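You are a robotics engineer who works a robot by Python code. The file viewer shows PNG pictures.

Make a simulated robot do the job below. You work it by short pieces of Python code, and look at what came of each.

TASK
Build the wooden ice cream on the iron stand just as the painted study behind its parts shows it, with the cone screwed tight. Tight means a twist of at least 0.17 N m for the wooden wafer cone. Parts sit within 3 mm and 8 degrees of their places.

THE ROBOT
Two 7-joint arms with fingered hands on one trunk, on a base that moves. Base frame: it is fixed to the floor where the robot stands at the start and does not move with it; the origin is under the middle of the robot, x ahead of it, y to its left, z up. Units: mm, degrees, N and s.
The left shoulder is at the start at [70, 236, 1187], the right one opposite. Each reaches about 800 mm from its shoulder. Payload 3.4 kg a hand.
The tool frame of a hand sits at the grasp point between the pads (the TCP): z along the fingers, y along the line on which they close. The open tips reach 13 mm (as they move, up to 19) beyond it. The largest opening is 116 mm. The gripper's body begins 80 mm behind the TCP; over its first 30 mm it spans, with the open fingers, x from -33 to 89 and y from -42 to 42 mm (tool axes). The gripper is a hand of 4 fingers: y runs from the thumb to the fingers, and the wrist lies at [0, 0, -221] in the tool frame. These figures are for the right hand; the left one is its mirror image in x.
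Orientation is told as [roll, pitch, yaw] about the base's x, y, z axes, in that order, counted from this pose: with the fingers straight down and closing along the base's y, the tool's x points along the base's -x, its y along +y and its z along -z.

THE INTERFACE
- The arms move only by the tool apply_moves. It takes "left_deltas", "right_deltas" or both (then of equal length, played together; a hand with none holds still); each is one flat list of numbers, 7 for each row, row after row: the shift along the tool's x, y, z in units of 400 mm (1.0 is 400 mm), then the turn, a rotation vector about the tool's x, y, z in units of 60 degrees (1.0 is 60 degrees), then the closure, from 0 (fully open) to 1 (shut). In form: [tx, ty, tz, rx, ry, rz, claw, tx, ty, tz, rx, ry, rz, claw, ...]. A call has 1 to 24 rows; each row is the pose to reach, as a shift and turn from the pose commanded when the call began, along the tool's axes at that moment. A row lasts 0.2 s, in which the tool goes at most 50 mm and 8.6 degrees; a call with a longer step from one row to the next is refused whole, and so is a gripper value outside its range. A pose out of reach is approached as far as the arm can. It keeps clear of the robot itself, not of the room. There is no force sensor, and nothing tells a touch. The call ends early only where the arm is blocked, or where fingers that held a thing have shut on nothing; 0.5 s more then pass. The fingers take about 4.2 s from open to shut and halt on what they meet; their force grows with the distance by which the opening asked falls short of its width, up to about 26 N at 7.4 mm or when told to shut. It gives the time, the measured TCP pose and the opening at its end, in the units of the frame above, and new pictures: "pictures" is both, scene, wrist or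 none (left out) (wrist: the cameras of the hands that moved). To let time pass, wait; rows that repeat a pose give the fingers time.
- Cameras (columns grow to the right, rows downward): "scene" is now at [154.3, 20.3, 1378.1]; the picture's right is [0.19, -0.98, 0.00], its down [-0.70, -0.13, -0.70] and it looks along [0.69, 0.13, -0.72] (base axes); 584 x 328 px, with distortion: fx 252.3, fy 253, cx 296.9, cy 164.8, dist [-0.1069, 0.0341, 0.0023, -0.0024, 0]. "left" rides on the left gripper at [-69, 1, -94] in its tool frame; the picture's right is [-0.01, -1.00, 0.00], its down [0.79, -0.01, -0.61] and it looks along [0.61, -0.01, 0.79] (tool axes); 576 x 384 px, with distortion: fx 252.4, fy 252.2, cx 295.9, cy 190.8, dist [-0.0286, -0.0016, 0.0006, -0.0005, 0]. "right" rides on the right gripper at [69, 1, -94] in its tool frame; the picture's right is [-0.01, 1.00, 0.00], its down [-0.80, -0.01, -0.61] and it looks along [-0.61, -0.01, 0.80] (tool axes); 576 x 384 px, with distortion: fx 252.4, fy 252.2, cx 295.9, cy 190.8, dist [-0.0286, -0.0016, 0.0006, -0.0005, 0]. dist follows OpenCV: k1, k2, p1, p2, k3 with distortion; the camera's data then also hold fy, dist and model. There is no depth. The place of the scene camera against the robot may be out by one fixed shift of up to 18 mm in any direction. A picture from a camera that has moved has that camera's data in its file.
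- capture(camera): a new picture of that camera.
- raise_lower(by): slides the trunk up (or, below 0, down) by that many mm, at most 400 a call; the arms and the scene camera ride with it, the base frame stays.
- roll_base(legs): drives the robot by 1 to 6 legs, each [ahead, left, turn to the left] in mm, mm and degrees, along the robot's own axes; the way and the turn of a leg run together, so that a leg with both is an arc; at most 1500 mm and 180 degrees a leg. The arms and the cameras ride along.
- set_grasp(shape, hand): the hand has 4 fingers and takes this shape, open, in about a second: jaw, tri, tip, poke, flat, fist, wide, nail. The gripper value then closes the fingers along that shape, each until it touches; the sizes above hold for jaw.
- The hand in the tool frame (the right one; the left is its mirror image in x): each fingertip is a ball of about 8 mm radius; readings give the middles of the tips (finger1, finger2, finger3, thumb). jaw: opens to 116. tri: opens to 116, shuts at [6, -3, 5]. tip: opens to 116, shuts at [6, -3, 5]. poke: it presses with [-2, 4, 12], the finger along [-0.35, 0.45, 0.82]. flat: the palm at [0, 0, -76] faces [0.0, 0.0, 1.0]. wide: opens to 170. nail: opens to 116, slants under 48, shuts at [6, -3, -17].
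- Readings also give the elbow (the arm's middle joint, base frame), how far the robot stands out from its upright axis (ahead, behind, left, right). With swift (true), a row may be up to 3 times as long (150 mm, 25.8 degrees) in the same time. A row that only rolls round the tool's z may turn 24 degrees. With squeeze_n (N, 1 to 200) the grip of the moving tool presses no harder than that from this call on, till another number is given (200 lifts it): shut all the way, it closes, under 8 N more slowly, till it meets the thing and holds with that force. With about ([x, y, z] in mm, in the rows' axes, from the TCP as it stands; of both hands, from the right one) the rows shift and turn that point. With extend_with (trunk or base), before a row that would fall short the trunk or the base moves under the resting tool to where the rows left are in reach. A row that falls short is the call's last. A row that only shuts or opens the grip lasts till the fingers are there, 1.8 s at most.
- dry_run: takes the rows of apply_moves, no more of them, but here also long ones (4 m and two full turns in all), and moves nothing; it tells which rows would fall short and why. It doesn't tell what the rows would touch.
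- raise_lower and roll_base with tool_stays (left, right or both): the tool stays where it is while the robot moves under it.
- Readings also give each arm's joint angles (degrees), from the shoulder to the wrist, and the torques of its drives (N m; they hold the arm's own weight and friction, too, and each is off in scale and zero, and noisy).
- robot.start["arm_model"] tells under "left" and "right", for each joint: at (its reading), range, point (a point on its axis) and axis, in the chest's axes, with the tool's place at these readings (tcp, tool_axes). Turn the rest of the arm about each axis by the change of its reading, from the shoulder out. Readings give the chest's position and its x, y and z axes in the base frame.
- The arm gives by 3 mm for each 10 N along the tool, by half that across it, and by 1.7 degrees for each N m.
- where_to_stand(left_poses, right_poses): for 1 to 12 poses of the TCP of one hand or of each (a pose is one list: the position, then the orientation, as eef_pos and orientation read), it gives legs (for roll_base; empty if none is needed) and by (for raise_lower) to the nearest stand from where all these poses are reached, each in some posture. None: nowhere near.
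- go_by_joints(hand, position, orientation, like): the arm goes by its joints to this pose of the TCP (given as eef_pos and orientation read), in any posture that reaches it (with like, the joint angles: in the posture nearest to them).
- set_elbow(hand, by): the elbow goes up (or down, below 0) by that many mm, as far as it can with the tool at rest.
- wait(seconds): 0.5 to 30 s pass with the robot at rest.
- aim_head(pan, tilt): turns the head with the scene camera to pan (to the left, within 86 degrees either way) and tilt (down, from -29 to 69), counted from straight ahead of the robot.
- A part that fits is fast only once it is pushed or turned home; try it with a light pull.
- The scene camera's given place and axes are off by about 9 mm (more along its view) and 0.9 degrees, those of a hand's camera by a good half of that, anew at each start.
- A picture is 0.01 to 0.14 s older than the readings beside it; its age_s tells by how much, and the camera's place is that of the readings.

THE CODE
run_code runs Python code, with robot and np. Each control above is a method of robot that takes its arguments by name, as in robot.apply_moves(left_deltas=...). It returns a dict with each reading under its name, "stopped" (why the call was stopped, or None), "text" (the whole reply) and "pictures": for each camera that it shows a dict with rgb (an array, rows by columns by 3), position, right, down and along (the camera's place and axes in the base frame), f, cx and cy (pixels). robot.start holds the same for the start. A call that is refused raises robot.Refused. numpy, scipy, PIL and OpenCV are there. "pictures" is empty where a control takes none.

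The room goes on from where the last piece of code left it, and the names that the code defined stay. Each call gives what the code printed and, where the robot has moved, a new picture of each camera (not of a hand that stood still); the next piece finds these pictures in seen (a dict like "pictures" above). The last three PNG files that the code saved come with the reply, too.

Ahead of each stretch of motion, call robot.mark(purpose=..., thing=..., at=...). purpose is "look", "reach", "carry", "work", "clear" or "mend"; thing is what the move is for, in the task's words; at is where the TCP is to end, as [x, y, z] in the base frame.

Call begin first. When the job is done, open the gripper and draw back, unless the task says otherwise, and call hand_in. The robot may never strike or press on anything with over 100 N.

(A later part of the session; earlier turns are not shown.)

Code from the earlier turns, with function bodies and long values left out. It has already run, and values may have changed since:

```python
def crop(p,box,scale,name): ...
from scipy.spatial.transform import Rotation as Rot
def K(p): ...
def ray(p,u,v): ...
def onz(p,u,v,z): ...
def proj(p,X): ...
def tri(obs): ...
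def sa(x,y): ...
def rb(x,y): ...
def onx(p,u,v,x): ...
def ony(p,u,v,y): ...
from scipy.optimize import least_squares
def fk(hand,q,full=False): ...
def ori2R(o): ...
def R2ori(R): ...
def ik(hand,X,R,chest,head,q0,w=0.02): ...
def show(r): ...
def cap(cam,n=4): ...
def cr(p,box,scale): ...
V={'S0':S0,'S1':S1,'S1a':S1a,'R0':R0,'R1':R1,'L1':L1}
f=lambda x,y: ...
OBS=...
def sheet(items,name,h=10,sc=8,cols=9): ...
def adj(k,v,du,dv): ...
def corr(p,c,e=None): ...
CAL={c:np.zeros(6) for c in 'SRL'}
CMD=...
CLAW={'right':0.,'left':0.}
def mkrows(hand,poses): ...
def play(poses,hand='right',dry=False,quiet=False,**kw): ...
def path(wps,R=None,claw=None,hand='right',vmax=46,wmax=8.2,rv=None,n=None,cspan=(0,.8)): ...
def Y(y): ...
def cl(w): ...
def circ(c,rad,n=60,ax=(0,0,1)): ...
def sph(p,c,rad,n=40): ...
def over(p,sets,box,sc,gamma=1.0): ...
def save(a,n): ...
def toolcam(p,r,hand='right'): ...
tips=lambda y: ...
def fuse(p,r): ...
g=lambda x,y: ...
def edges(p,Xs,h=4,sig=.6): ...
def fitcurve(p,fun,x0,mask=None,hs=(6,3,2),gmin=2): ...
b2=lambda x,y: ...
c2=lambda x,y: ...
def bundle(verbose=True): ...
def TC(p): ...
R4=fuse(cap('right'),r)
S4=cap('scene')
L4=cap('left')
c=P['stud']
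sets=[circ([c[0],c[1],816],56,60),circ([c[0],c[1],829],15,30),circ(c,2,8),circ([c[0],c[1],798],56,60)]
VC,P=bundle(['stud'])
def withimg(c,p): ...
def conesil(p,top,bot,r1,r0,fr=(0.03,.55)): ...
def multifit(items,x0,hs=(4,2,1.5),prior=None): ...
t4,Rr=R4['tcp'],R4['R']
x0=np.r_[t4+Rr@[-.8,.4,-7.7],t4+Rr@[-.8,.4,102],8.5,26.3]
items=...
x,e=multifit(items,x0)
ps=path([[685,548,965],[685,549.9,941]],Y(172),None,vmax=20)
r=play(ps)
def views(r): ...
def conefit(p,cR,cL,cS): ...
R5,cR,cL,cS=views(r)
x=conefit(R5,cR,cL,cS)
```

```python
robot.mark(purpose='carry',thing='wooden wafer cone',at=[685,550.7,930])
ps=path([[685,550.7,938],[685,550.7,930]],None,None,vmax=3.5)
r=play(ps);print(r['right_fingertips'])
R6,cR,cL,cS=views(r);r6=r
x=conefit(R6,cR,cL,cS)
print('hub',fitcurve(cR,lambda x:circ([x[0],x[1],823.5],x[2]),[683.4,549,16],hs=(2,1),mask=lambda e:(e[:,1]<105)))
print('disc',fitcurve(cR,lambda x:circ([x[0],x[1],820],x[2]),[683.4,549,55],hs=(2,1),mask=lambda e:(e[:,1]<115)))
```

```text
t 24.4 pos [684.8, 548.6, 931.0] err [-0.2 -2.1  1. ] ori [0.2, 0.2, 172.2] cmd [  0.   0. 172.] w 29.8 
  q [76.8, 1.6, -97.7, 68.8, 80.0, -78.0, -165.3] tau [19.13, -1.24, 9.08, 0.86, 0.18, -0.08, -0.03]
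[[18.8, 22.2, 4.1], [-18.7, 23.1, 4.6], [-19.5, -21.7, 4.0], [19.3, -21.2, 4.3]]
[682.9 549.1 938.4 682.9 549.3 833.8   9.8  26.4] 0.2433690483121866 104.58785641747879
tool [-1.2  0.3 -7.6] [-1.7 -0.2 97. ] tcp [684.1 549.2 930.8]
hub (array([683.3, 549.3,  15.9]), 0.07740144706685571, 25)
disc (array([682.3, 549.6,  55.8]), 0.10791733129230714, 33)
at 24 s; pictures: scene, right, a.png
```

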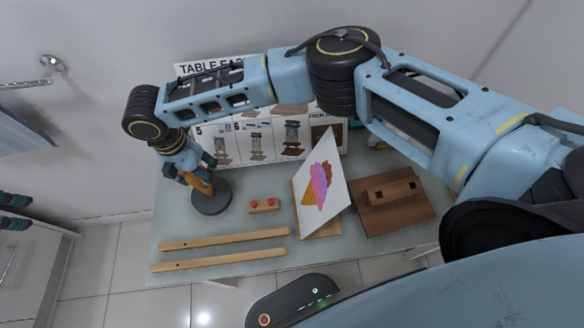

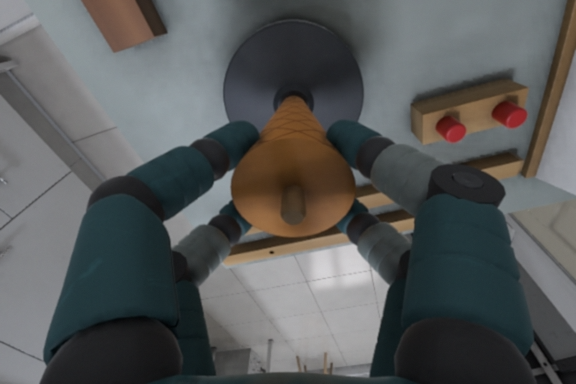

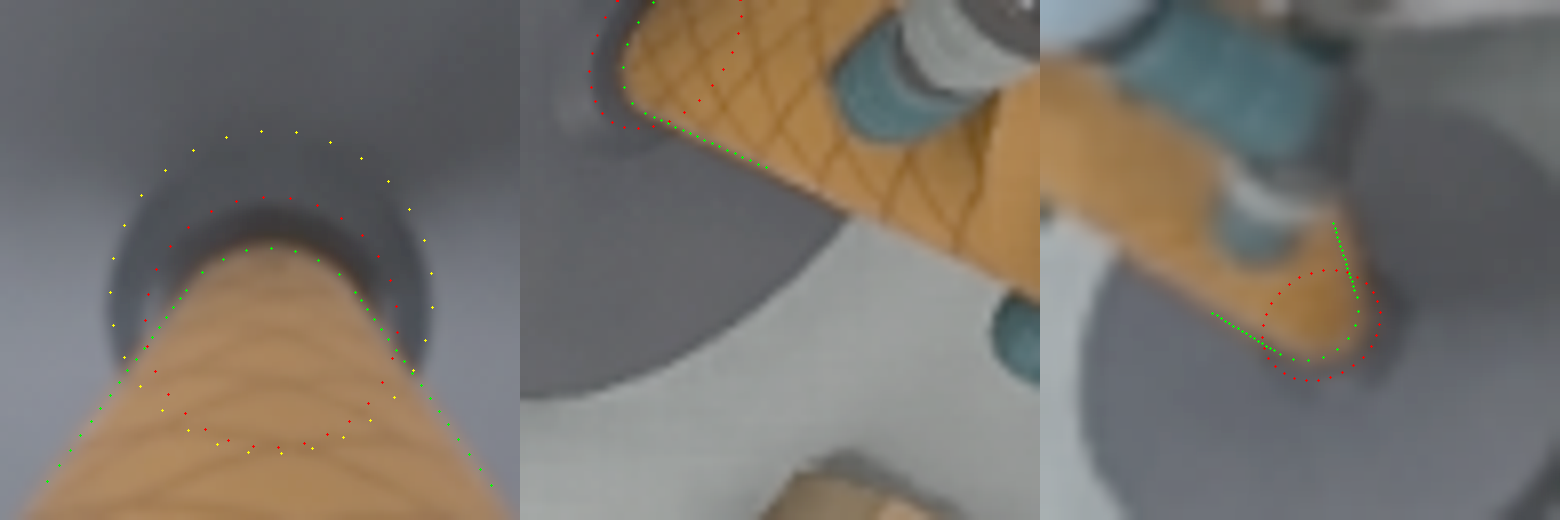

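```python
c=robot.capture(camera='right');print(c.keys());print(c['text'])
c=robot.capture(camera='right');print(c['text'])
```

```text
dict_keys(['stopped', 'text', 'taken', 'pictures'])
taken
taken
at 24 s; pictures: none, as the robot has not moved
```

```python
def twist(deg,dz=0,step=20,claw=None,pre=0):
    p,R=CMD['right'];n=int(np.ceil(abs(deg)/step));c=CLAW['right'] if claw is None else claw
    ps=[(p+[0,0,pre],R,c)] if pre else []
    return ps+[(p+[0,0,pre+dz*(i+1)/n],R@Rot.from_euler('z',deg*(i+1)/n,degrees=True).as_matrix(),c) for i in range(n)]
robot.mark(purpose='work',thing='wooden wafer cone',at=[685,550.7,926])
r=play(twist(140,-1,pre=-2.5),squeeze_n=7);print(r['right_fingertips'])
R7,cR,cL,cS=views(r);r7=r
x=conefit(R7,cR,cL,cS)
save(np.hstack([over(p,[],(225,70,365,250),5,.6) for p in (R6,R7)]),'b.png')
```

```text
t 26.7 pos [683.1, 547.7, 929.8] err [-1.9 -3.   3.3] ori [-0.1, -0.1, 32.1] cmd [ 0.  0. 32.] w 30.4 
  q [72.5, 2.0, -91.9, 68.8, 74.3, -81.5, -26.3] tau [16.7, -0.56, 8.17, 1.24, -0.4, 0.55, 0.06]
[[18.8, 22.2, 4.1], [-18.7, 23.1, 4.6], [-18.8, -23.0, 4.0], [18.0, -22.1, 5.3]]
[682.9 548.1 939.2 682.8 547.8 836.3   9.5  25.9] 0.174068571699995 102.94752846992951
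tool [ 0.1  0.1 -9.7] [ 0.5  0.  93.2] tcp [683.1 548.1 929.5]
at 27 s; pictures: scene, right, a.png, b.png
```

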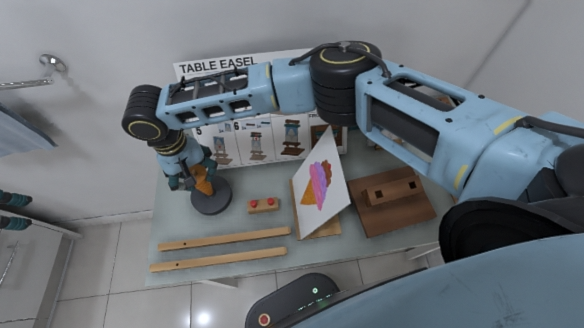

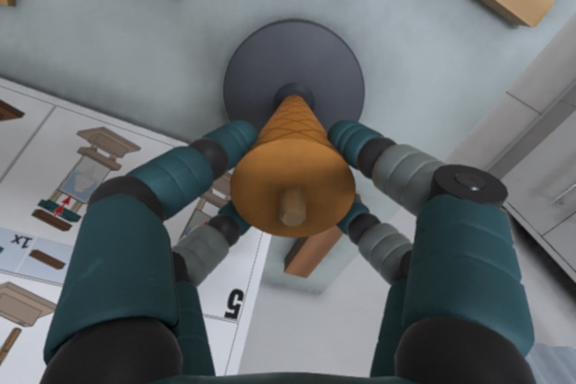

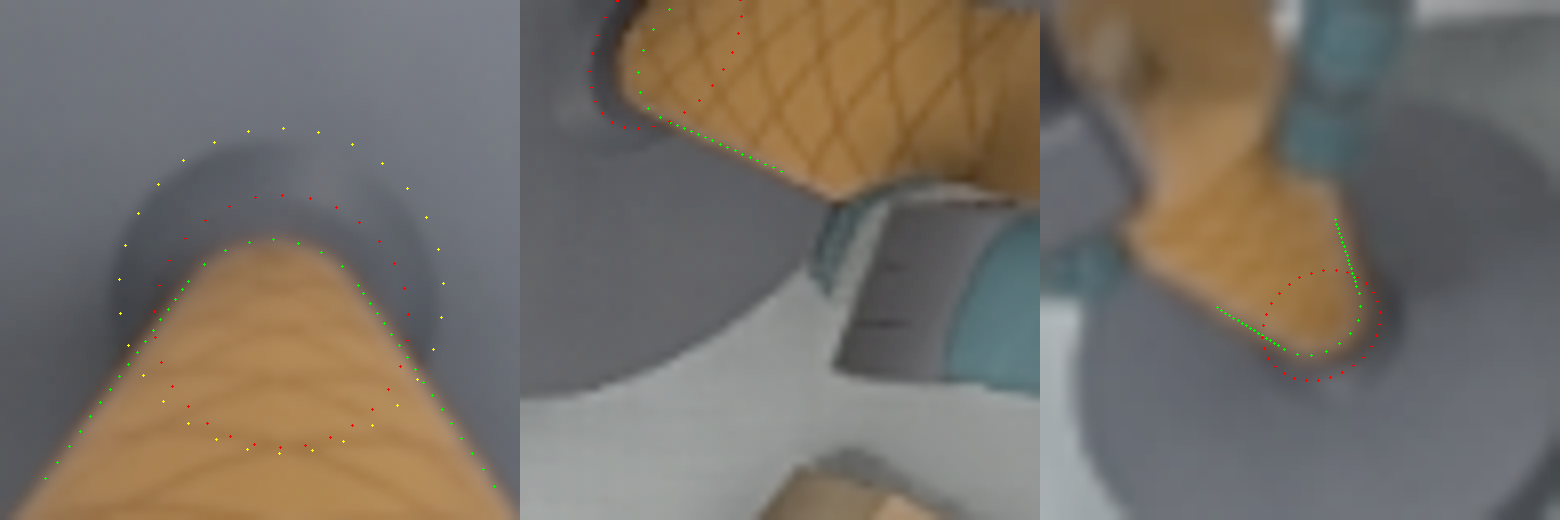

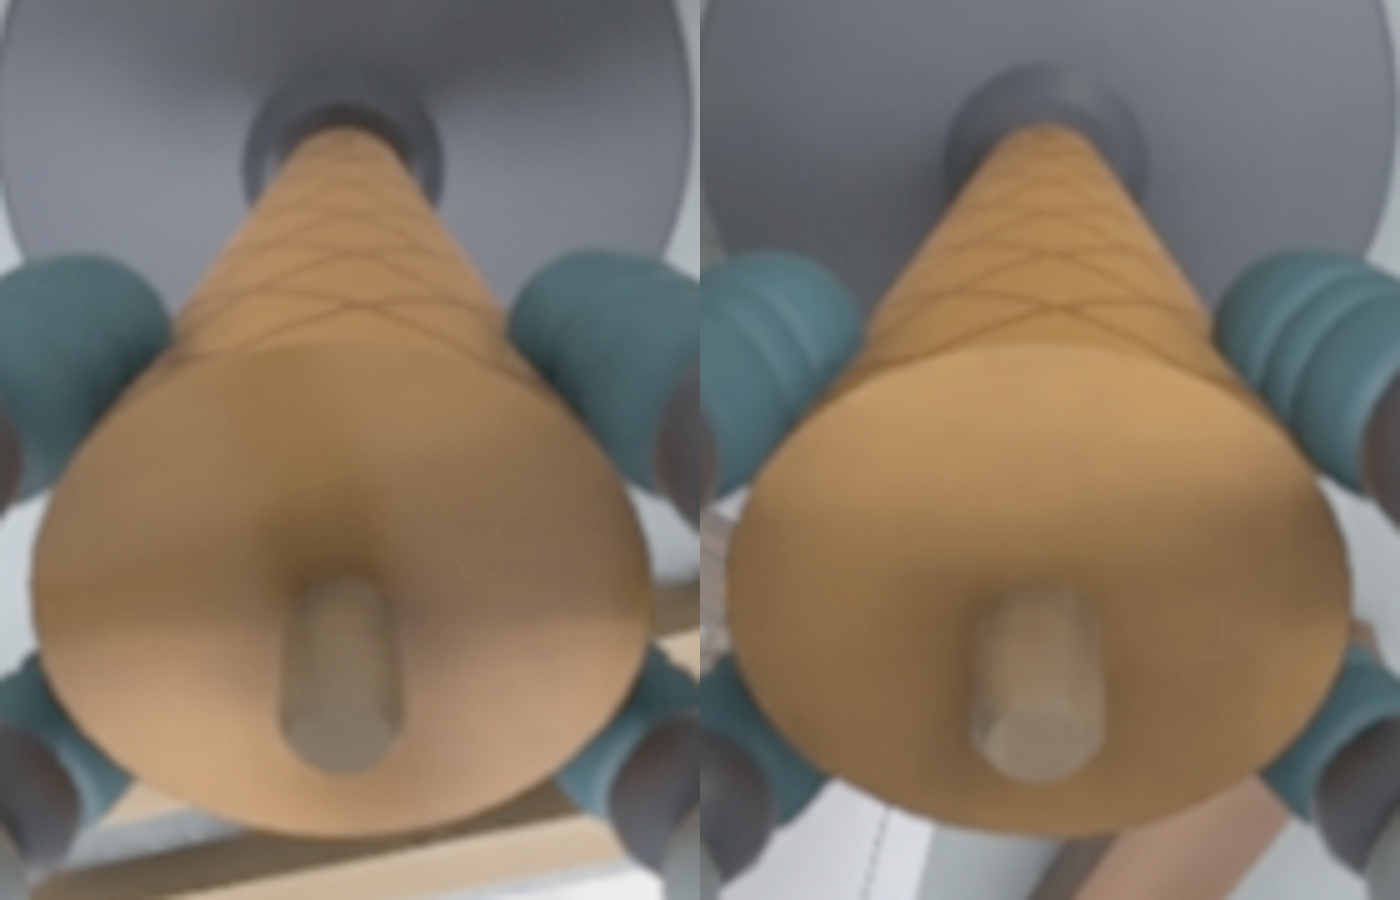

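```python
L7=cL;S7=cS
ps=twist(180,-0.6)
ps=[(p+np.array([-1,-1.3,0])*min(1,(i+1)/3),R,c) for i,(p,R,c) in enumerate(ps)]
r=play(ps[:6])
if r['right_joint torques'][6]<0.15: r=play(ps[6:])
print(r['right_fingertips'])
R8,cR,cL,cS=views(r);r8=r;L8=cL;S8=cS;print(R8['tcp'])
save(np.hstack([over(p,[],(475,0,515,30),18,.6) for p in (L7,L8)]),'a.png')
save(np.hstack([over(p,[],(225,70,365,250),5,.6) for p in (R7,R8)]),'b.png')
for p in (R5,R6,R7,R8):
    x=fitcurve(TC(p),lambda x:circ(x[:3],26.1),[0,0,-8],hs=(3,2))[0]
    d=fitcurve(TC(p),lambda x:circ(x[:3],55.8,120),[0,0,p['tcp'][2]-820],hs=(3,1.5),mask=lambda e:(e[:,1]<115))[0]
    print(np.round(x,2).tolist(),np.round(d,2).tolist(),round(d[2]-x[2],2))
```

```text
t 28.6 pos [683.2, 548.2, 929.4] err [-0.8 -1.2  3.3] ori [0.0, 0.2, -88.0] cmd [  0.   0. -88.] w 30.3 
  q [65.4, 2.0, -82.1, 69.4, 64.5, -87.2, 91.6] tau [13.52, -0.99, 5.88, 2.85, 0.54, -0.79, 0.08]
t 29.9 pos [683.9, 549.9, 928.7] err [-0.1  0.5  2.8] ori [-0.1, 0.3, -147.9] cmd [   0.    0. -148.] w 29.8 
  q [62.1, 1.4, -77.5, 69.4, 59.5, -89.9, 150.3] tau [13.99, -2.11, 5.68, 3.64, 0.75, -0.56, 0.09]
[[18.8, 22.2, 4.1], [-18.7, 23.1, 4.6], [-18.8, -23.0, 4.0], [18.9, -22.0, 4.0]]
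[683.4 549.8 929.1]
[-0.53, 0.41, -8.52] [-1.54, -0.92, 123.72] 132.24
[-0.49, 0.23, -8.57] [-1.19, -0.36, 111.6] 120.17
[-0.51, 0.08, -8.93] [-0.93, -0.02, 110.51] 119.44
[-0.06, 0.19, -9.25] [-1.82, 0.14, 109.39] 118.63
at 30 s; pictures: scene, right, a.png, b.png
```

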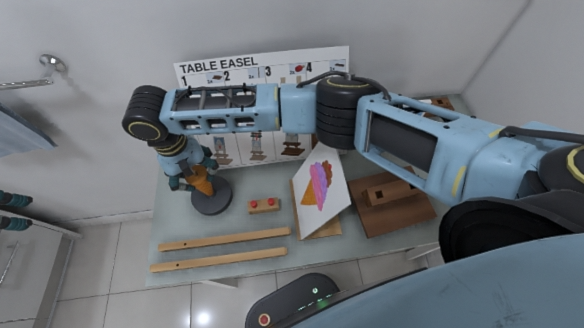

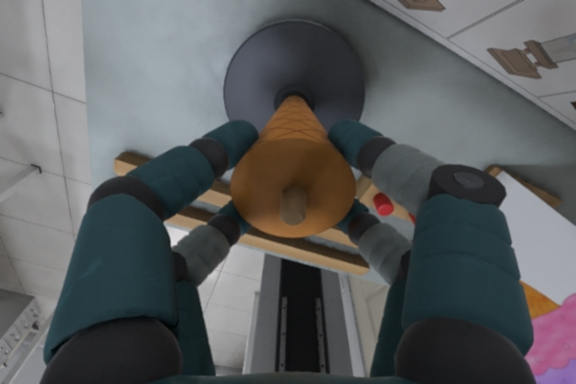

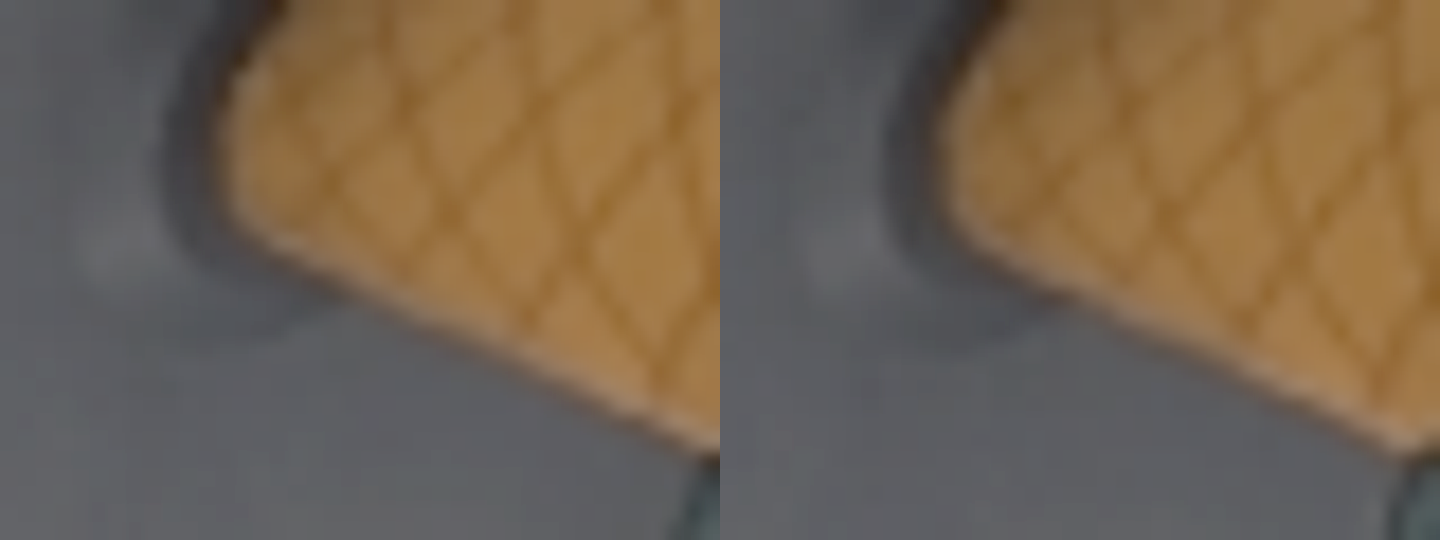

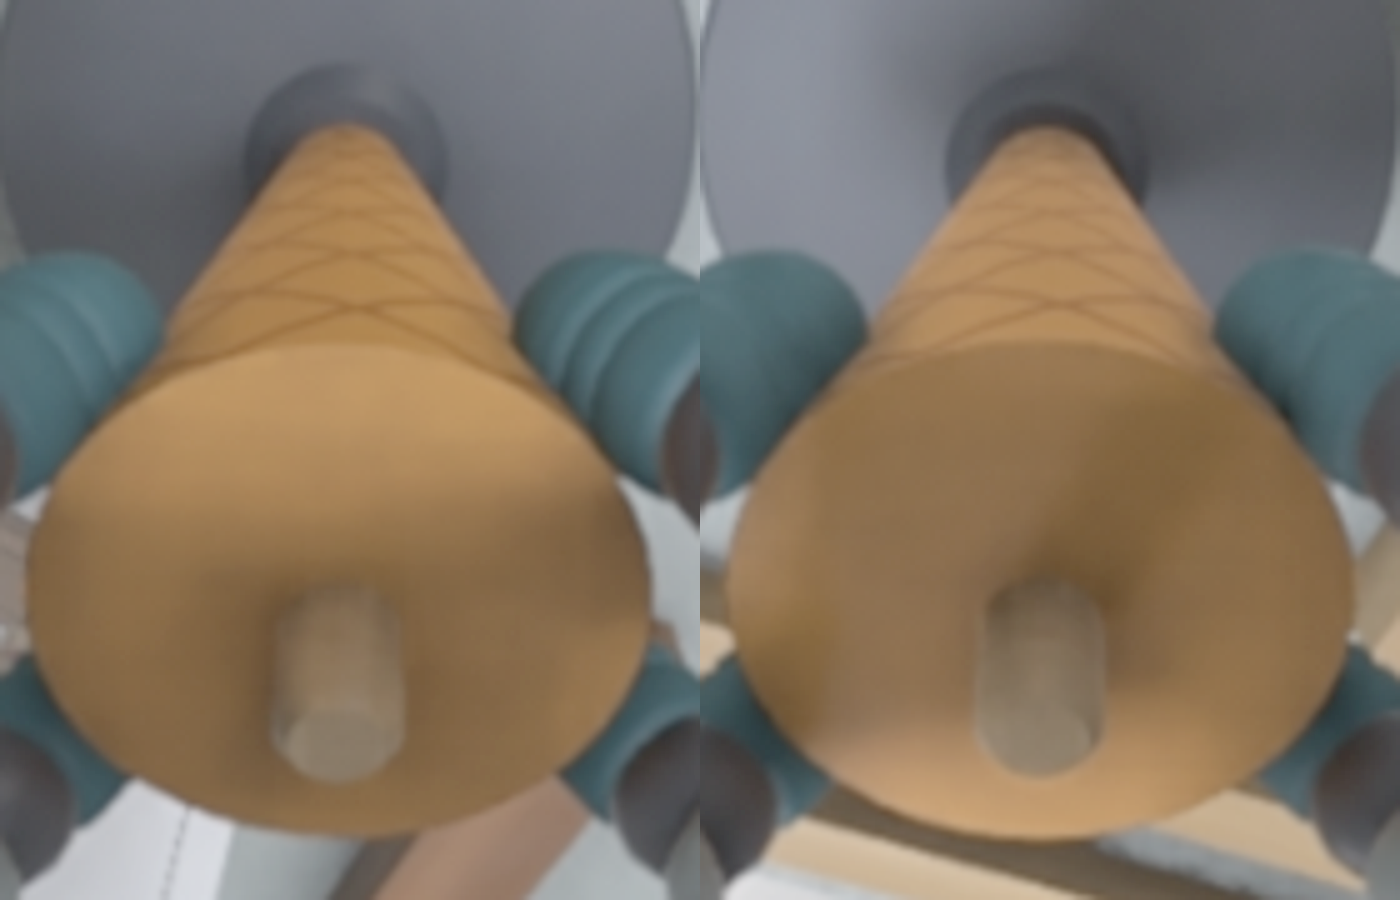

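```python
print(r['right_elbow'])
robot.mark(purpose='work',thing='wooden wafer cone',at=[684,549.4,928])
p,R=CMD['right'];p1=np.array([684,549.2,928.5])
ps=[(p1,R,cl(56))]
n=13
ps+=[(p1,R@Rot.from_euler('z',-305*(i+1)/n,degrees=True).as_matrix(),cl(56)) for i in range(n)]
r=play(ps[:1]+[ps[0]]*3+ps[1:]) if False else None
ps=[(p,R,cl(56))]+ps[1:]
r=play(ps);print(r['right_elbow'])
R9,cR,cL,cS=views(r);r9=r
def gap(p):
    x=fitcurve(TC(p),lambda x:circ(x[:3],26.1),[0,0,-8],hs=(4,2))[0]
    d=fitcurve(TC(p),lambda x:circ(x[:3],55.8,120),[0,0,p['tcp'][2]-820],hs=(3,1.5),mask=lambda e:(e[:,1]<115))[0]
    print('rim',np.round(x,2).tolist(),'disc',np.round(d,2).tolist(),'height',round(d[2]-x[2],2),'rim base',p['tcp']+p['R']@x,'disc base',p['tcp']+p['R']@d)
gap(R9)
```

```text
[668.2, 241.1, 1168.6]
Traceback (most recent call last):
  File "code26", line 10, in <module>
    r=play(ps);print(r['right_elbow'])
  File "code10", line 15, in play
    r=robot.apply_moves(**{hand+'_deltas':rows},**kw)
Refused: row 2 steps farther than a row can; nothing moved
at 30 s; pictures: scene
```

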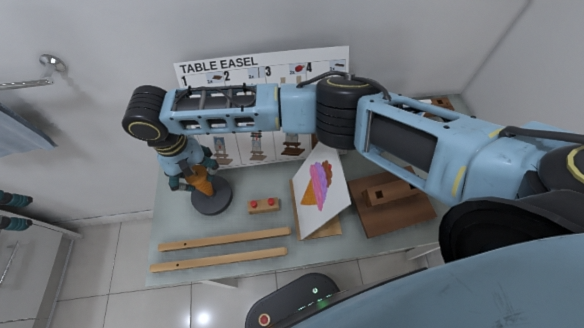

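```python
def mkrows(hand,poses):
    p0,R0_=CMD[hand];out=[];prev=np.zeros(3)
    for p,R,c in poses:
        rv=np.degrees(Rot.from_matrix(R0_.T@R).as_rotvec());a=np.linalg.norm(rv)
        if a>1e-6:
            alt=rv*(a-360)/a
            if np.linalg.norm(alt-prev)<np.linalg.norm(rv-prev): rv=alt
        prev=rv
        out+=list(R0_.T@(np.array(p)-p0)/400)+list(rv/60)+[float(np.clip(c,0,1))]
    return [float(x) for x in out]
ps=[(CMD['right'][0],CMD['right'][1],cl(56))]+twist(-305,2.6,step=22,claw=cl(56))
r=play(ps);print(r['right_elbow'])
R9,cR,cL,cS=views(r);r9=r
def gap(p):
    x=fitcurve(TC(p),lambda x:circ(x[:3],26.1),[0,0,-8],hs=(4,2))[0]
    d=fitcurve(TC(p),lambda x:circ(x[:3],55.8,120),[0,0,p['tcp'][2]-820],hs=(3,1.5),mask=lambda e:(e[:,1]<115))[0]
    print('rim',np.round(x,2).tolist(),'disc',np.round(d,2).tolist(),'height',round(d[2]-x[2],2),'rim base',p['tcp']+p['R']@x,'disc base',p['tcp']+p['R']@d)
gap(R9)
```

```text
t 34.5 pos [682.9, 547.8, 928.7] err [-1.1 -1.6  0.2] ori [0.4, 0.1, 157.0] cmd [  0.   0. 157.] w 56.1 
  q [76.6, 1.6, -97.6, 68.8, 80.1, -78.1, -150.3] tau [18.72, -1.63, 8.45, 0.59, 0.16, -0.02, -0.05]
[685.3, 246.0, 1218.2]
rim [0.73, -1.12, -8.76] disc [0.5, -2.04, 110.33] height 119.09 rim base [683.9 549.4 937.9] disc base [683.9 549.6 818.8]
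at 35 s; pictures: scene, right
```

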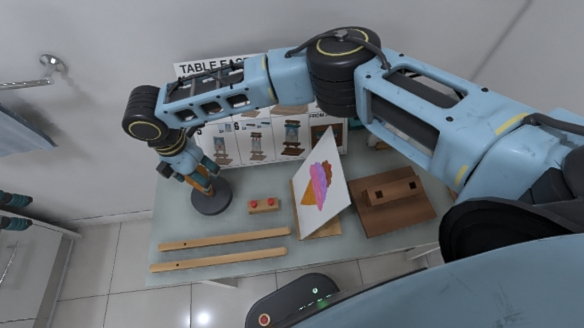

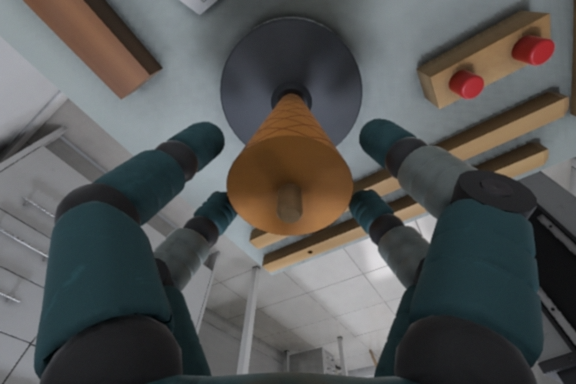

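```python
robot.mark(purpose='work',thing='wooden wafer cone',at=[684.4,549.8,927])
p,R=CMD['right']
ps=twist(300,-1.5,claw=1.0)
ps=[(q+np.array([.4,.5,0])*min(1,(i+1)/3),R_,c) for i,(q,R_,c) in enumerate(ps)]
pics=[]
for seg in ([(p,R,1.0)]+ps[:5],ps[5:10],ps[10:]):
    r=play(seg,squeeze_n=7);pics.append(fuse(cap('right',2),r));gap(pics[-1])
    if r['right_joint torques'][6]>0.16: break
print(r['right_fingertips'])
save(np.hstack([over(p,[],(235,70,355,250),4,.6) for p in [R9]+pics]),'b.png')
```

```text
t 37.8 pos [685.0, 549.1, 927.9] err [ 0.6 -0.8 -0.1] ori [0.2, 0.0, 57.3] cmd [ 0.  0. 57.] w 31.2 
  q [72.9, 2.1, -92.6, 68.8, 75.0, -80.9, -51.4] tau [18.97, -0.7, 8.33, 1.05, 0.08, -0.25, -0.06]
rim [0.14, 0.37, -9.37] disc [-0.82, 0.06, 109.02] height 118.39 rim base [683.9 549.7 938. ] disc base [684.5 550.3 819.6]
t 39.5 pos [684.7, 548.9, 927.5] err [ 0.3 -1.   0. ] ori [-0.2, -0.1, -42.8] cmd [  0.   0. -43.] w 31.3 
  q [68.7, 2.0, -86.6, 69.0, 68.9, -84.9, 47.7] tau [17.06, -1.69, 8.02, 3.43, 0.55, -0.28, 0.07]
rim [0.12, 0.39, -9.32] disc [-0.29, 0.46, 108.89] height 118.21 rim base [683.5 549.1 937.1] disc base [683.8 548.5 818.9]
t 41.2 pos [683.7, 548.9, 927.2] err [-0.7 -1.   0.2] ori [0.2, -0.3, -142.8] cmd [   0.    0. -143.] w 31.2 
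  q [61.9, 0.9, -77.3, 68.7, 59.5, -90.3, 144.9] tau [16.1, -3.48, 7.68, 3.87, 0.54, -0.39, 0.06]
rim [0.32, 0.27, -9.45] disc [-0.32, -0.42, 108.06] height 117.51 rim base [683.4 549.  936.6] disc base [682.4 548.6 819.1]
[[18.6, 22.8, 4.4], [-19.1, 23.1, 4.3], [-18.9, -22.0, 3.5], [19.2, -22.6, 4.4]]
at 41 s; pictures: scene, right, b.png
```

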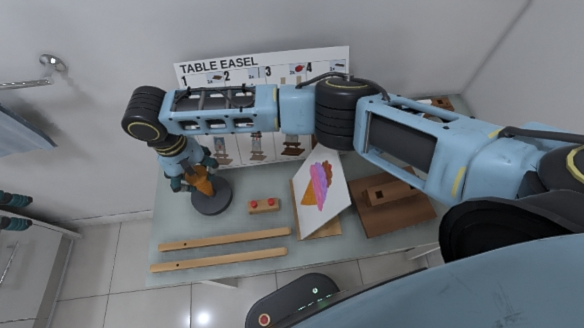

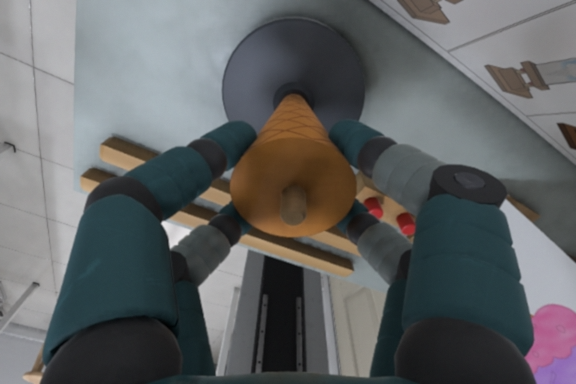

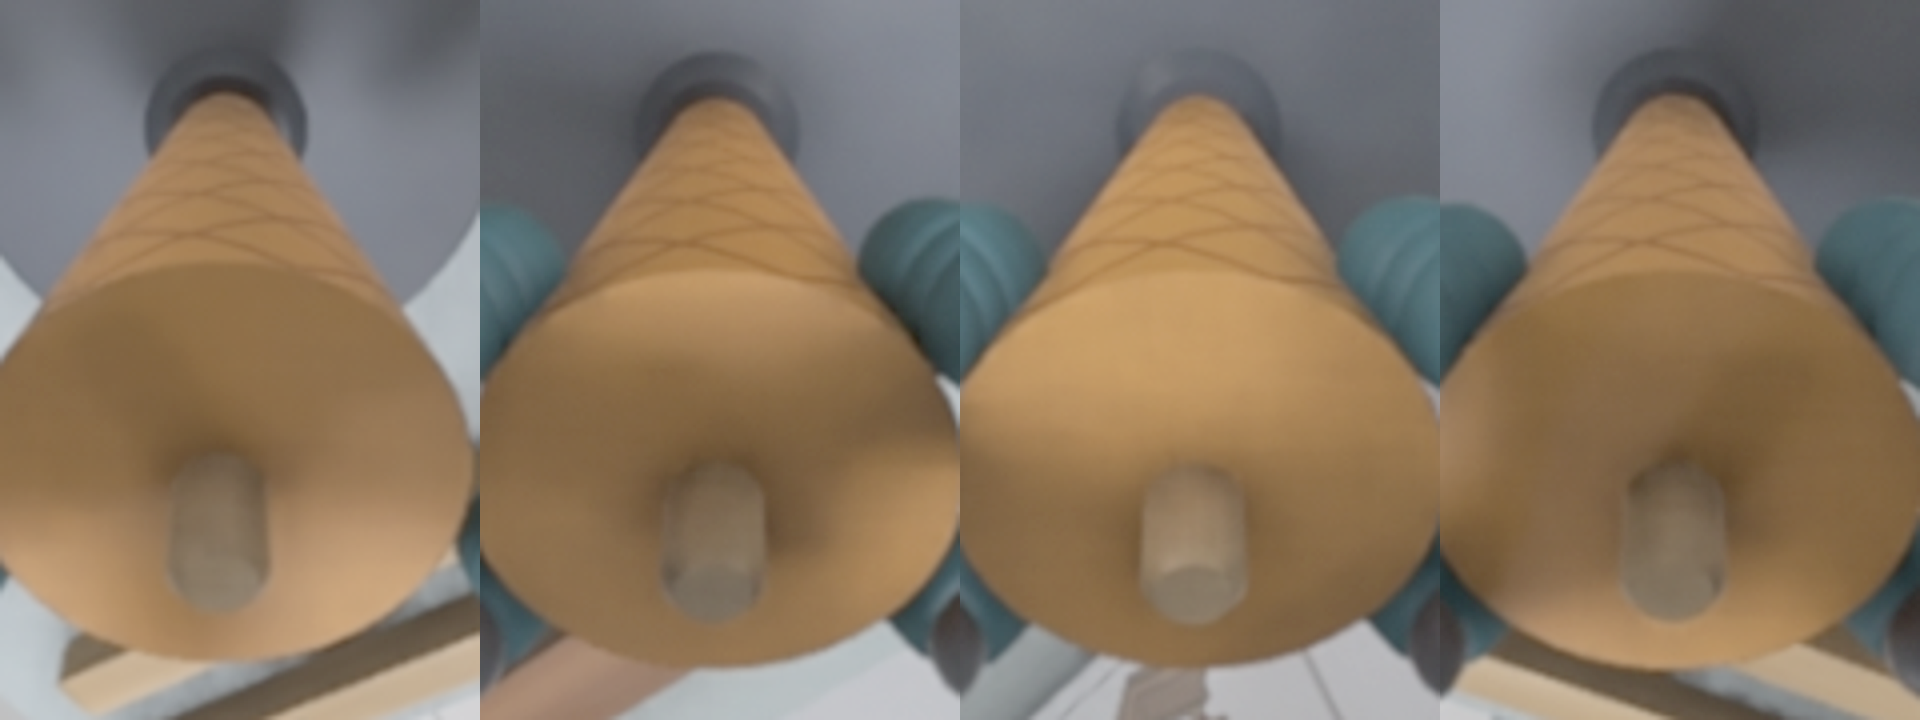

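```python
L10=withimg(VC['L1'],cap('left'))
robot.mark(purpose='work',thing='wooden wafer cone',at=[684.4,549.8,926])
ps=[(CMD['right'][0],CMD['right'][1],cl(56))]+twist(-305,0,step=22,claw=cl(56))
ps.append((ps[-1][0],ps[-1][1],1.0))
r=play(ps,squeeze_n=7)
pics=[fuse(cap('right',2),r)];gap(pics[-1])
for i in range(5):
    r=play(twist(60,-.25));pics.append(fuse(cap('right',2),r));gap(pics[-1])
    if r['right_joint torques'][6]>0.15: break
print(r['right_fingertips'])
L11=withimg(VC['L1'],cap('left'))
save(np.hstack([over(p,[],(245,70,345,170),3,.6) for p in pics]),'b.png')
save(np.hstack([over(p,[],(475,0,510,30),14,.6) for p in (L8,L10,L11)]),'a.png')
```

```text
t 47.0 pos [684.2, 548.8, 927.3] err [-0.2 -1.1  0.3] ori [0.1, 0.1, 161.8] cmd [  0.   0. 162.] w 31.0 
  q [76.9, 1.6, -98.2, 68.8, 80.3, -77.6, -154.9] tau [18.88, -0.86, 8.95, 1.34, 0.16, 0.11, 0.0]
rim [-0.08, -0.04, -9.52] disc [-1.75, -0.51, 108.15] height 117.66 rim base [684.4 549.1 936.7] disc base [683.3 549.8 819.1]
t 48.4 pos [684.1, 548.9, 926.9] err [-0.3 -1.   0.1] ori [0.1, 0.4, 102.1] cmd [  0.   0. 102.] w 30.9 
  q [75.0, 1.5, -95.6, 68.2, 78.1, -79.3, -96.0] tau [19.63, -1.69, 9.45, 0.62, -0.12, 0.27, -0.01]
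rim [0.11, 0.24, -9.77] disc [-1.52, -0.33, 107.7] height 117.48 rim base [683.2 549.4 936.8] disc base [683.3 550.3 819.3]
t 49.7 pos [683.8, 548.8, 926.7] err [-0.6 -1.1  0.2] ori [0.0, 0.2, 42.1] cmd [ 0.  0. 42.] w 30.5 
  q [72.1, 2.0, -91.8, 68.5, 74.2, -81.3, -36.4] tau [18.39, -0.47, 8.83, 1.45, -0.02, -0.18, 0.05]
rim [-0.0, 0.14, -9.81] disc [-1.35, -0.02, 108.09] height 117.9 rim base [683.3 549.1 937.1] disc base [684.1 549.6 819.1]
t 50.9 pos [683.1, 548.6, 926.6] err [-1.3 -1.3  0.4] ori [-0.3, 0.2, -18.1] cmd [  0.   0. -18.] w 30.4 
  q [70.4, 1.9, -89.1, 68.4, 71.7, -83.1, 23.0] tau [18.56, 0.2, 8.38, 1.34, -0.21, -0.3, 0.05]
rim [0.08, 0.12, -9.74] disc [-1.05, 0.49, 107.86] height 117.61 rim base [683.4 549.  937.1] disc base [684.1 548.4 819.5]
t 52.1 pos [683.2, 548.7, 926.5] err [-1.2 -1.2  0.5] ori [0.2, -0.3, -78.0] cmd [  0.   0. -78.] w 30.4 
  q [66.9, 1.6, -84.5, 68.6, 66.4, -86.0, 82.1] tau [17.41, -1.28, 7.92, 3.69, 0.24, -0.34, 0.01]
rim [-0.3, 0.13, -9.4] disc [-0.28, -0.38, 107.27] height 116.67 rim base [683.  548.8 936.1] disc base [683.  548.1 819.5]
t 53.3 pos [684.6, 550.0, 926.2] err [0.2 0.1 0.5] ori [0.1, -0.2, -138.0] cmd [   0.    0. -138.] w 30.2 
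  q [62.9, 1.2, -78.9, 68.5, 61.1, -89.1, 140.5] tau [15.97, -2.84, 7.41, 4.4, 0.56, -0.37, 0.05]
rim [-0.24, -0.06, -9.69] disc [-0.93, -0.46, 106.86] height 116.55 rim base [683.5 549.7 936.5] disc base [682.6 549.1 820. ]
[[17.9, 22.0, 4.4], [-19.4, 23.0, 5.5], [-20.2, -23.3, 4.3], [19.2, -22.2, 4.4]]
at 53 s; pictures: scene, right, b.png, a.png
```

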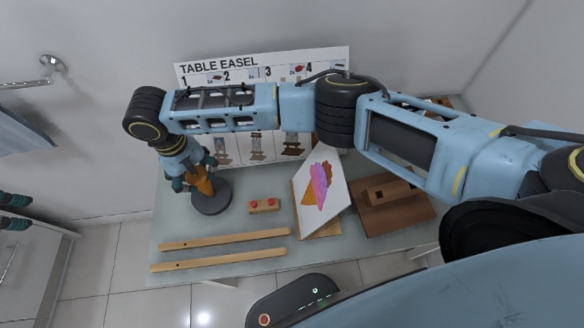

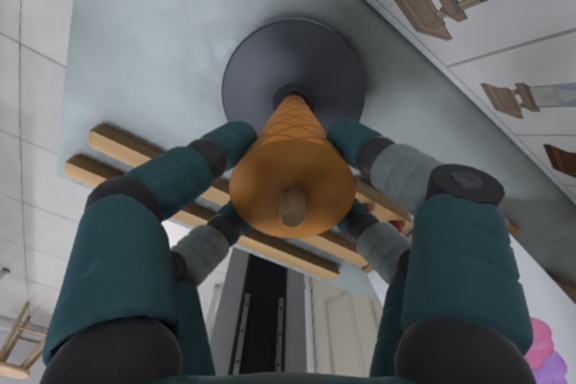

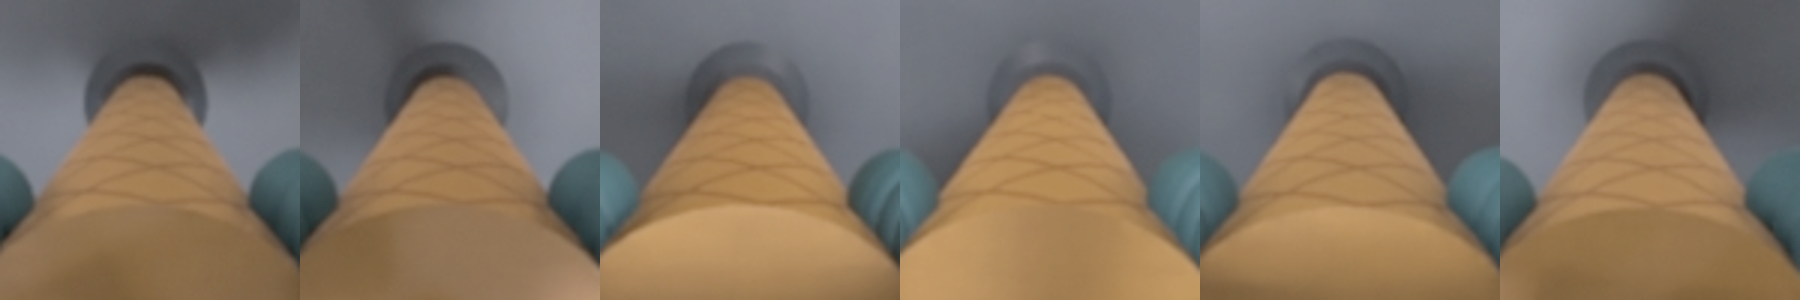

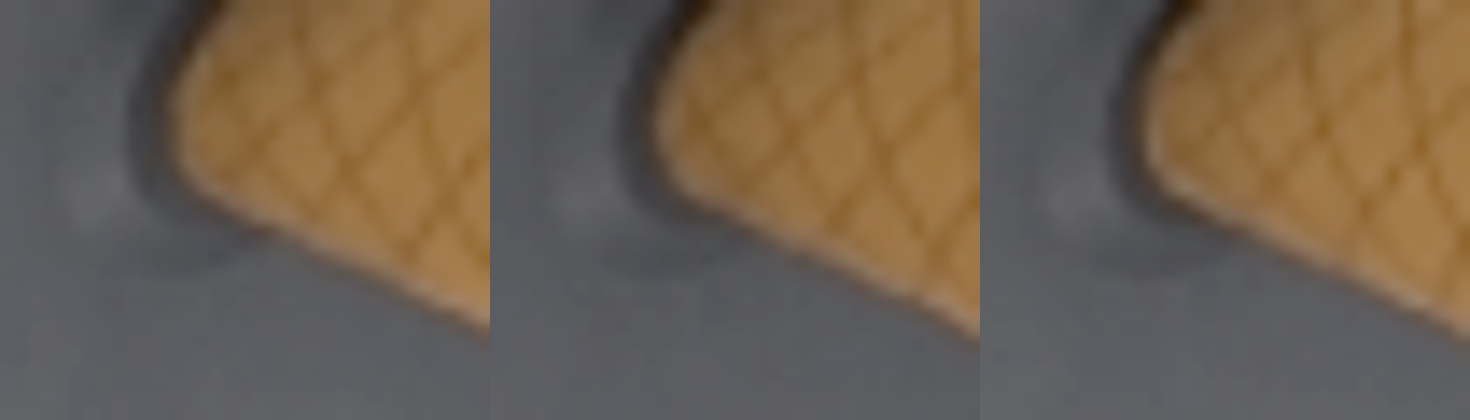

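```python
robot.mark(purpose='work',thing='wooden wafer cone',at=[684.4,549.8,925])
ps=[(CMD['right'][0],CMD['right'][1],cl(56))]+twist(-305,0,step=22,claw=cl(56))
ps.append((ps[-1][0],ps[-1][1],1.0))
r=play(ps,squeeze_n=7)
pics=[fuse(cap('right',2),r)];gap(pics[-1])
for i in range(5):
    r=play(twist(60,-.2));pics.append(fuse(cap('right',2),r));gap(pics[-1])
    if r['right_joint torques'][6]>0.14: break
print(r['right_fingertips'])
L12=withimg(VC['L1'],cap('left'))
save(np.hstack([over(p,[],(245,70,345,170),3,.6) for p in pics]),'b.png')
save(np.hstack([over(p,[],(475,0,510,30),14,.6) for p in (L10,L11,L12)]),'a.png')
```

```text
t 59.4 pos [684.1, 549.9, 925.8] err [-0.3 -0.   0. ] ori [0.0, -0.2, 166.9] cmd [  0.   0. 167.] w 31.1 
  q [77.6, 1.5, -99.5, 68.7, 81.8, -76.3, -160.2] tau [18.37, -1.54, 8.56, 0.54, 0.26, -0.13, 0.01]
rim [0.25, 0.15, -10.04] disc [-0.52, -0.14, 106.77] height 116.81 rim base [683.9 550.3 935.8] disc base [682.8 550.8 819. ]
t 60.7 pos [684.0, 549.2, 924.8] err [-0.4 -0.7 -0.8] ori [0.1, 0.0, 107.2] cmd [  0.   0. 107.] w 30.1 
  q [75.7, 1.7, -96.9, 68.4, 79.2, -78.1, -100.9] tau [20.33, -0.41, 8.44, -0.33, -0.24, -0.27, 0.11]
rim [0.1, 0.42, -10.17] disc [-1.28, 0.03, 106.41] height 116.58 rim base [684.2 549.4 935.5] disc base [684.1 550.7 818.9]
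t 62.0 pos [683.8, 549.1, 924.6] err [-0.6 -0.8 -0.7] ori [0.2, 0.3, 47.1] cmd [ 0.  0. 47.] w 30.3 
  q [73.5, 1.9, -93.8, 68.3, 76.2, -80.1, -41.4] tau [18.2, -0.18, 8.76, 1.13, -0.03, -0.19, 0.07]
rim [0.16, 0.33, -10.33] disc [-1.28, 0.13, 106.72] height 117.05 rim base [683.3 549.6 935.4] disc base [683.7 550.1 818.4]
t 63.2 pos [682.9, 549.4, 925.2] err [-1.5 -0.5  0.1] ori [-0.3, 0.1, -13.0] cmd [  0.   0. -13.] w 31.1 
  q [70.5, 1.8, -89.7, 68.3, 72.0, -82.7, 18.1] tau [17.01, -0.94, 8.35, 2.56, 0.36, -0.31, 0.06]
rim [0.1, 0.2, -10.4] disc [-0.92, 0.72, 106.2] height 116.6 rim base [683.3 549.  936.2] disc base [684.  548.7 819.6]
t 64.4 pos [683.0, 549.4, 925.0] err [-1.4 -0.5  0.1] ori [-0.1, 0.0, -73.1] cmd [  0.   0. -73.] w 30.5 
  q [66.9, 1.8, -84.9, 68.4, 67.0, -85.4, 77.1] tau [17.43, -2.04, 8.01, 2.79, 0.09, -0.39, 0.06]
rim [0.14, 0.24, -10.33] disc [-0.4, 0.31, 105.9] height 116.23 rim base [683.2 549.6 935.6] disc base [683.3 548.9 819.4]
t 65.7 pos [683.3, 549.3, 924.8] err [-1.1 -0.6  0.1] ori [0.2, -0.1, -132.8] cmd [   0.    0. -133.] w 30.6 
  q [63.1, 1.2, -79.3, 68.4, 61.3, -88.9, 135.4] tau [18.56, -1.64, 8.3, 3.08, -0.17, -0.36, 0.08]
rim [-0.04, -0.07, -10.39] disc [-0.8, -0.78, 105.33] height 115.72 rim base [683.4 549.6 935.2] disc base [682.6 549.1 819.4]
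[[19.3, 21.6, 3.5], [-18.3, 23.9, 3.8], [-19.7, -22.7, 4.4], [19.2, -23.2, 3.6]]
at 66 s; pictures: scene, right, b.png, a.png
```

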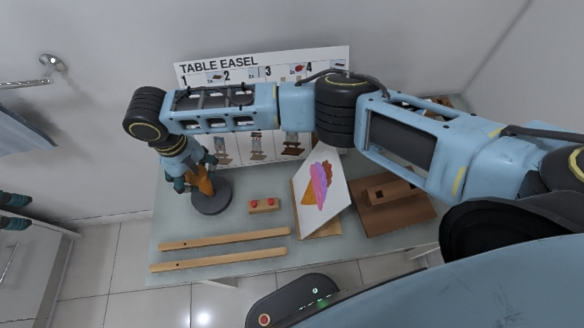

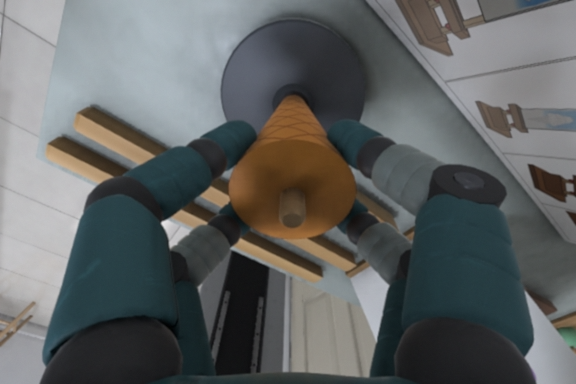

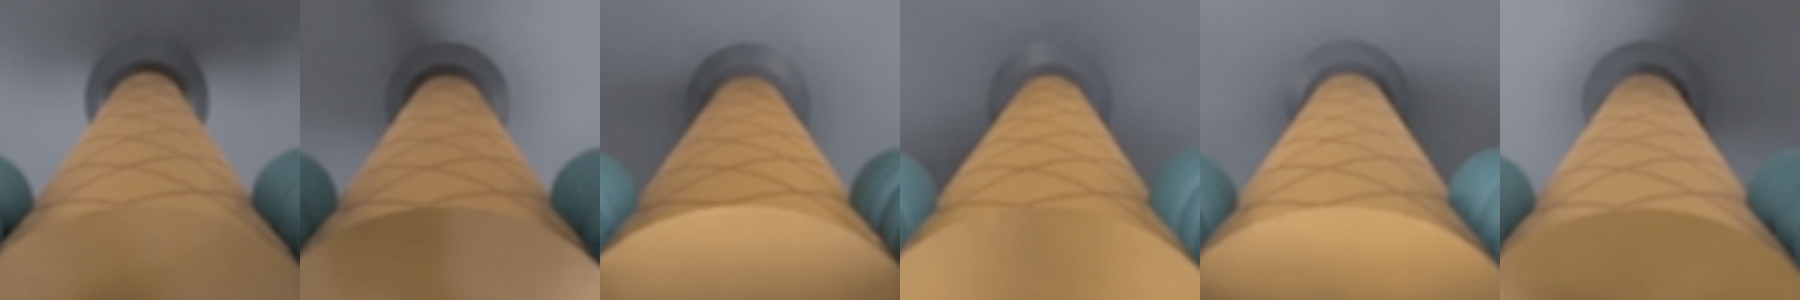

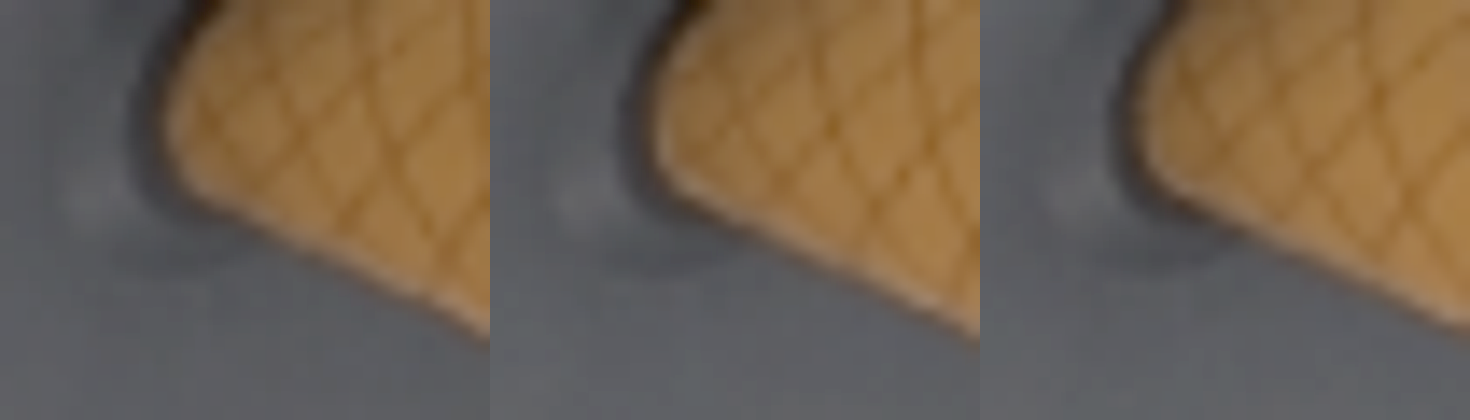

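```python
robot.mark(purpose='work',thing='wooden wafer cone',at=[684.4,549.8,924])
ps=[(CMD['right'][0],CMD['right'][1],cl(56))]+twist(-300,0,step=22,claw=cl(56))
ps.append((ps[-1][0],ps[-1][1],1.0))
r=play(ps,squeeze_n=7)
pics=[fuse(cap('right',2),r)];gap(pics[-1])
for i in range(5):
    r=play(twist(60,-.17));pics.append(fuse(cap('right',2),r));gap(pics[-1])
    if r['right_joint torques'][6]>0.14: break
print(r['right_fingertips'])
L13=withimg(VC['L1'],cap('left'))
save(np.hstack([over(p,[],(245,70,345,170),3,.6) for p in pics]),'b.png')
save(np.hstack([over(p,[],(475,0,510,30),14,.6) for p in (L11,L12,L13)]),'a.png')
```

```text
t 72.3 pos [683.6, 549.0, 924.0] err [-0.8 -0.9 -0.7] ori [0.4, 0.0, 167.2] cmd [  0.   0. 167.] w 30.7 
  q [77.3, 1.2, -99.3, 68.2, 81.5, -76.8, -160.7] tau [22.55, -0.37, 10.43, 0.7, -0.28, -0.11, 0.02]
rim [0.01, 0.42, -10.82] disc [-0.27, -0.6, 106.05] height 116.87 rim base [683.  549.  934.9] disc base [682.8 549.3 818.1]
t 73.6 pos [683.6, 548.8, 924.1] err [-0.8 -1.1 -0.5] ori [0.2, 0.1, 107.1] cmd [  0.   0. 107.] w 30.6 
  q [75.2, 1.6, -96.5, 68.3, 78.6, -78.4, -100.7] tau [21.45, -2.56, 11.41, 1.41, 0.12, 0.07, 0.1]
rim [0.19, 0.39, -10.66] disc [-1.22, -0.19, 105.31] height 115.98 rim base [683.2 548.4 934.6] disc base [683.1 549.6 818.7]
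t 74.9 pos [683.4, 548.7, 923.8] err [-1.  -1.2 -0.6] ori [0.0, 0.1, 46.9] cmd [ 0.  0. 47.] w 30.2 
  q [72.8, 2.0, -93.3, 68.6, 75.1, -80.0, -41.0] tau [19.99, -1.98, 10.57, 1.83, 0.1, 0.12, -0.03]
rim [-0.03, 0.32, -10.67] disc [-0.69, 0.01, 105.42] height 116.08 rim base [683.  548.5 935. ] disc base [683.5 548.7 819. ]
t 76.1 pos [683.4, 548.8, 923.6] err [-1.  -1.1 -0.6] ori [-0.1, -0.2, -13.0] cmd [  0.   0. -13.] w 29.2 
  q [70.1, 1.9, -89.6, 68.3, 71.3, -82.6, 18.2] tau [21.19, -0.32, 9.77, 1.99, -0.51, -0.09, 0.06]
rim [0.08, 0.2, -10.45] disc [-0.32, 0.29, 105.2] height 115.65 rim base [684.2 549.2 934.3] disc base [684.9 548.9 818.7]
t 77.8 pos [684.5, 549.2, 924.0] err [ 0.1 -0.7 -0.1] ori [-0.3, -0.2, -72.2] cmd [  0.   0. -73.] w 29.6 
  q [67.7, 1.8, -86.1, 68.1, 68.2, -84.7, 76.3] tau [21.0, -1.56, 10.0, 3.51, 0.27, -0.32, 0.38]
rim [0.6, 0.3, -10.67] disc [0.15, 0.7, 104.68] height 115.36 rim base [684.2 549.1 934.4] disc base [684.2 548.2 819. ]
[[19.1, 22.5, 5.8], [-19.3, 22.4, 4.2], [-19.2, -21.0, 3.4], [19.1, -23.1, 4.0]]
at 78 s; pictures: scene, right, b.png, a.png
```

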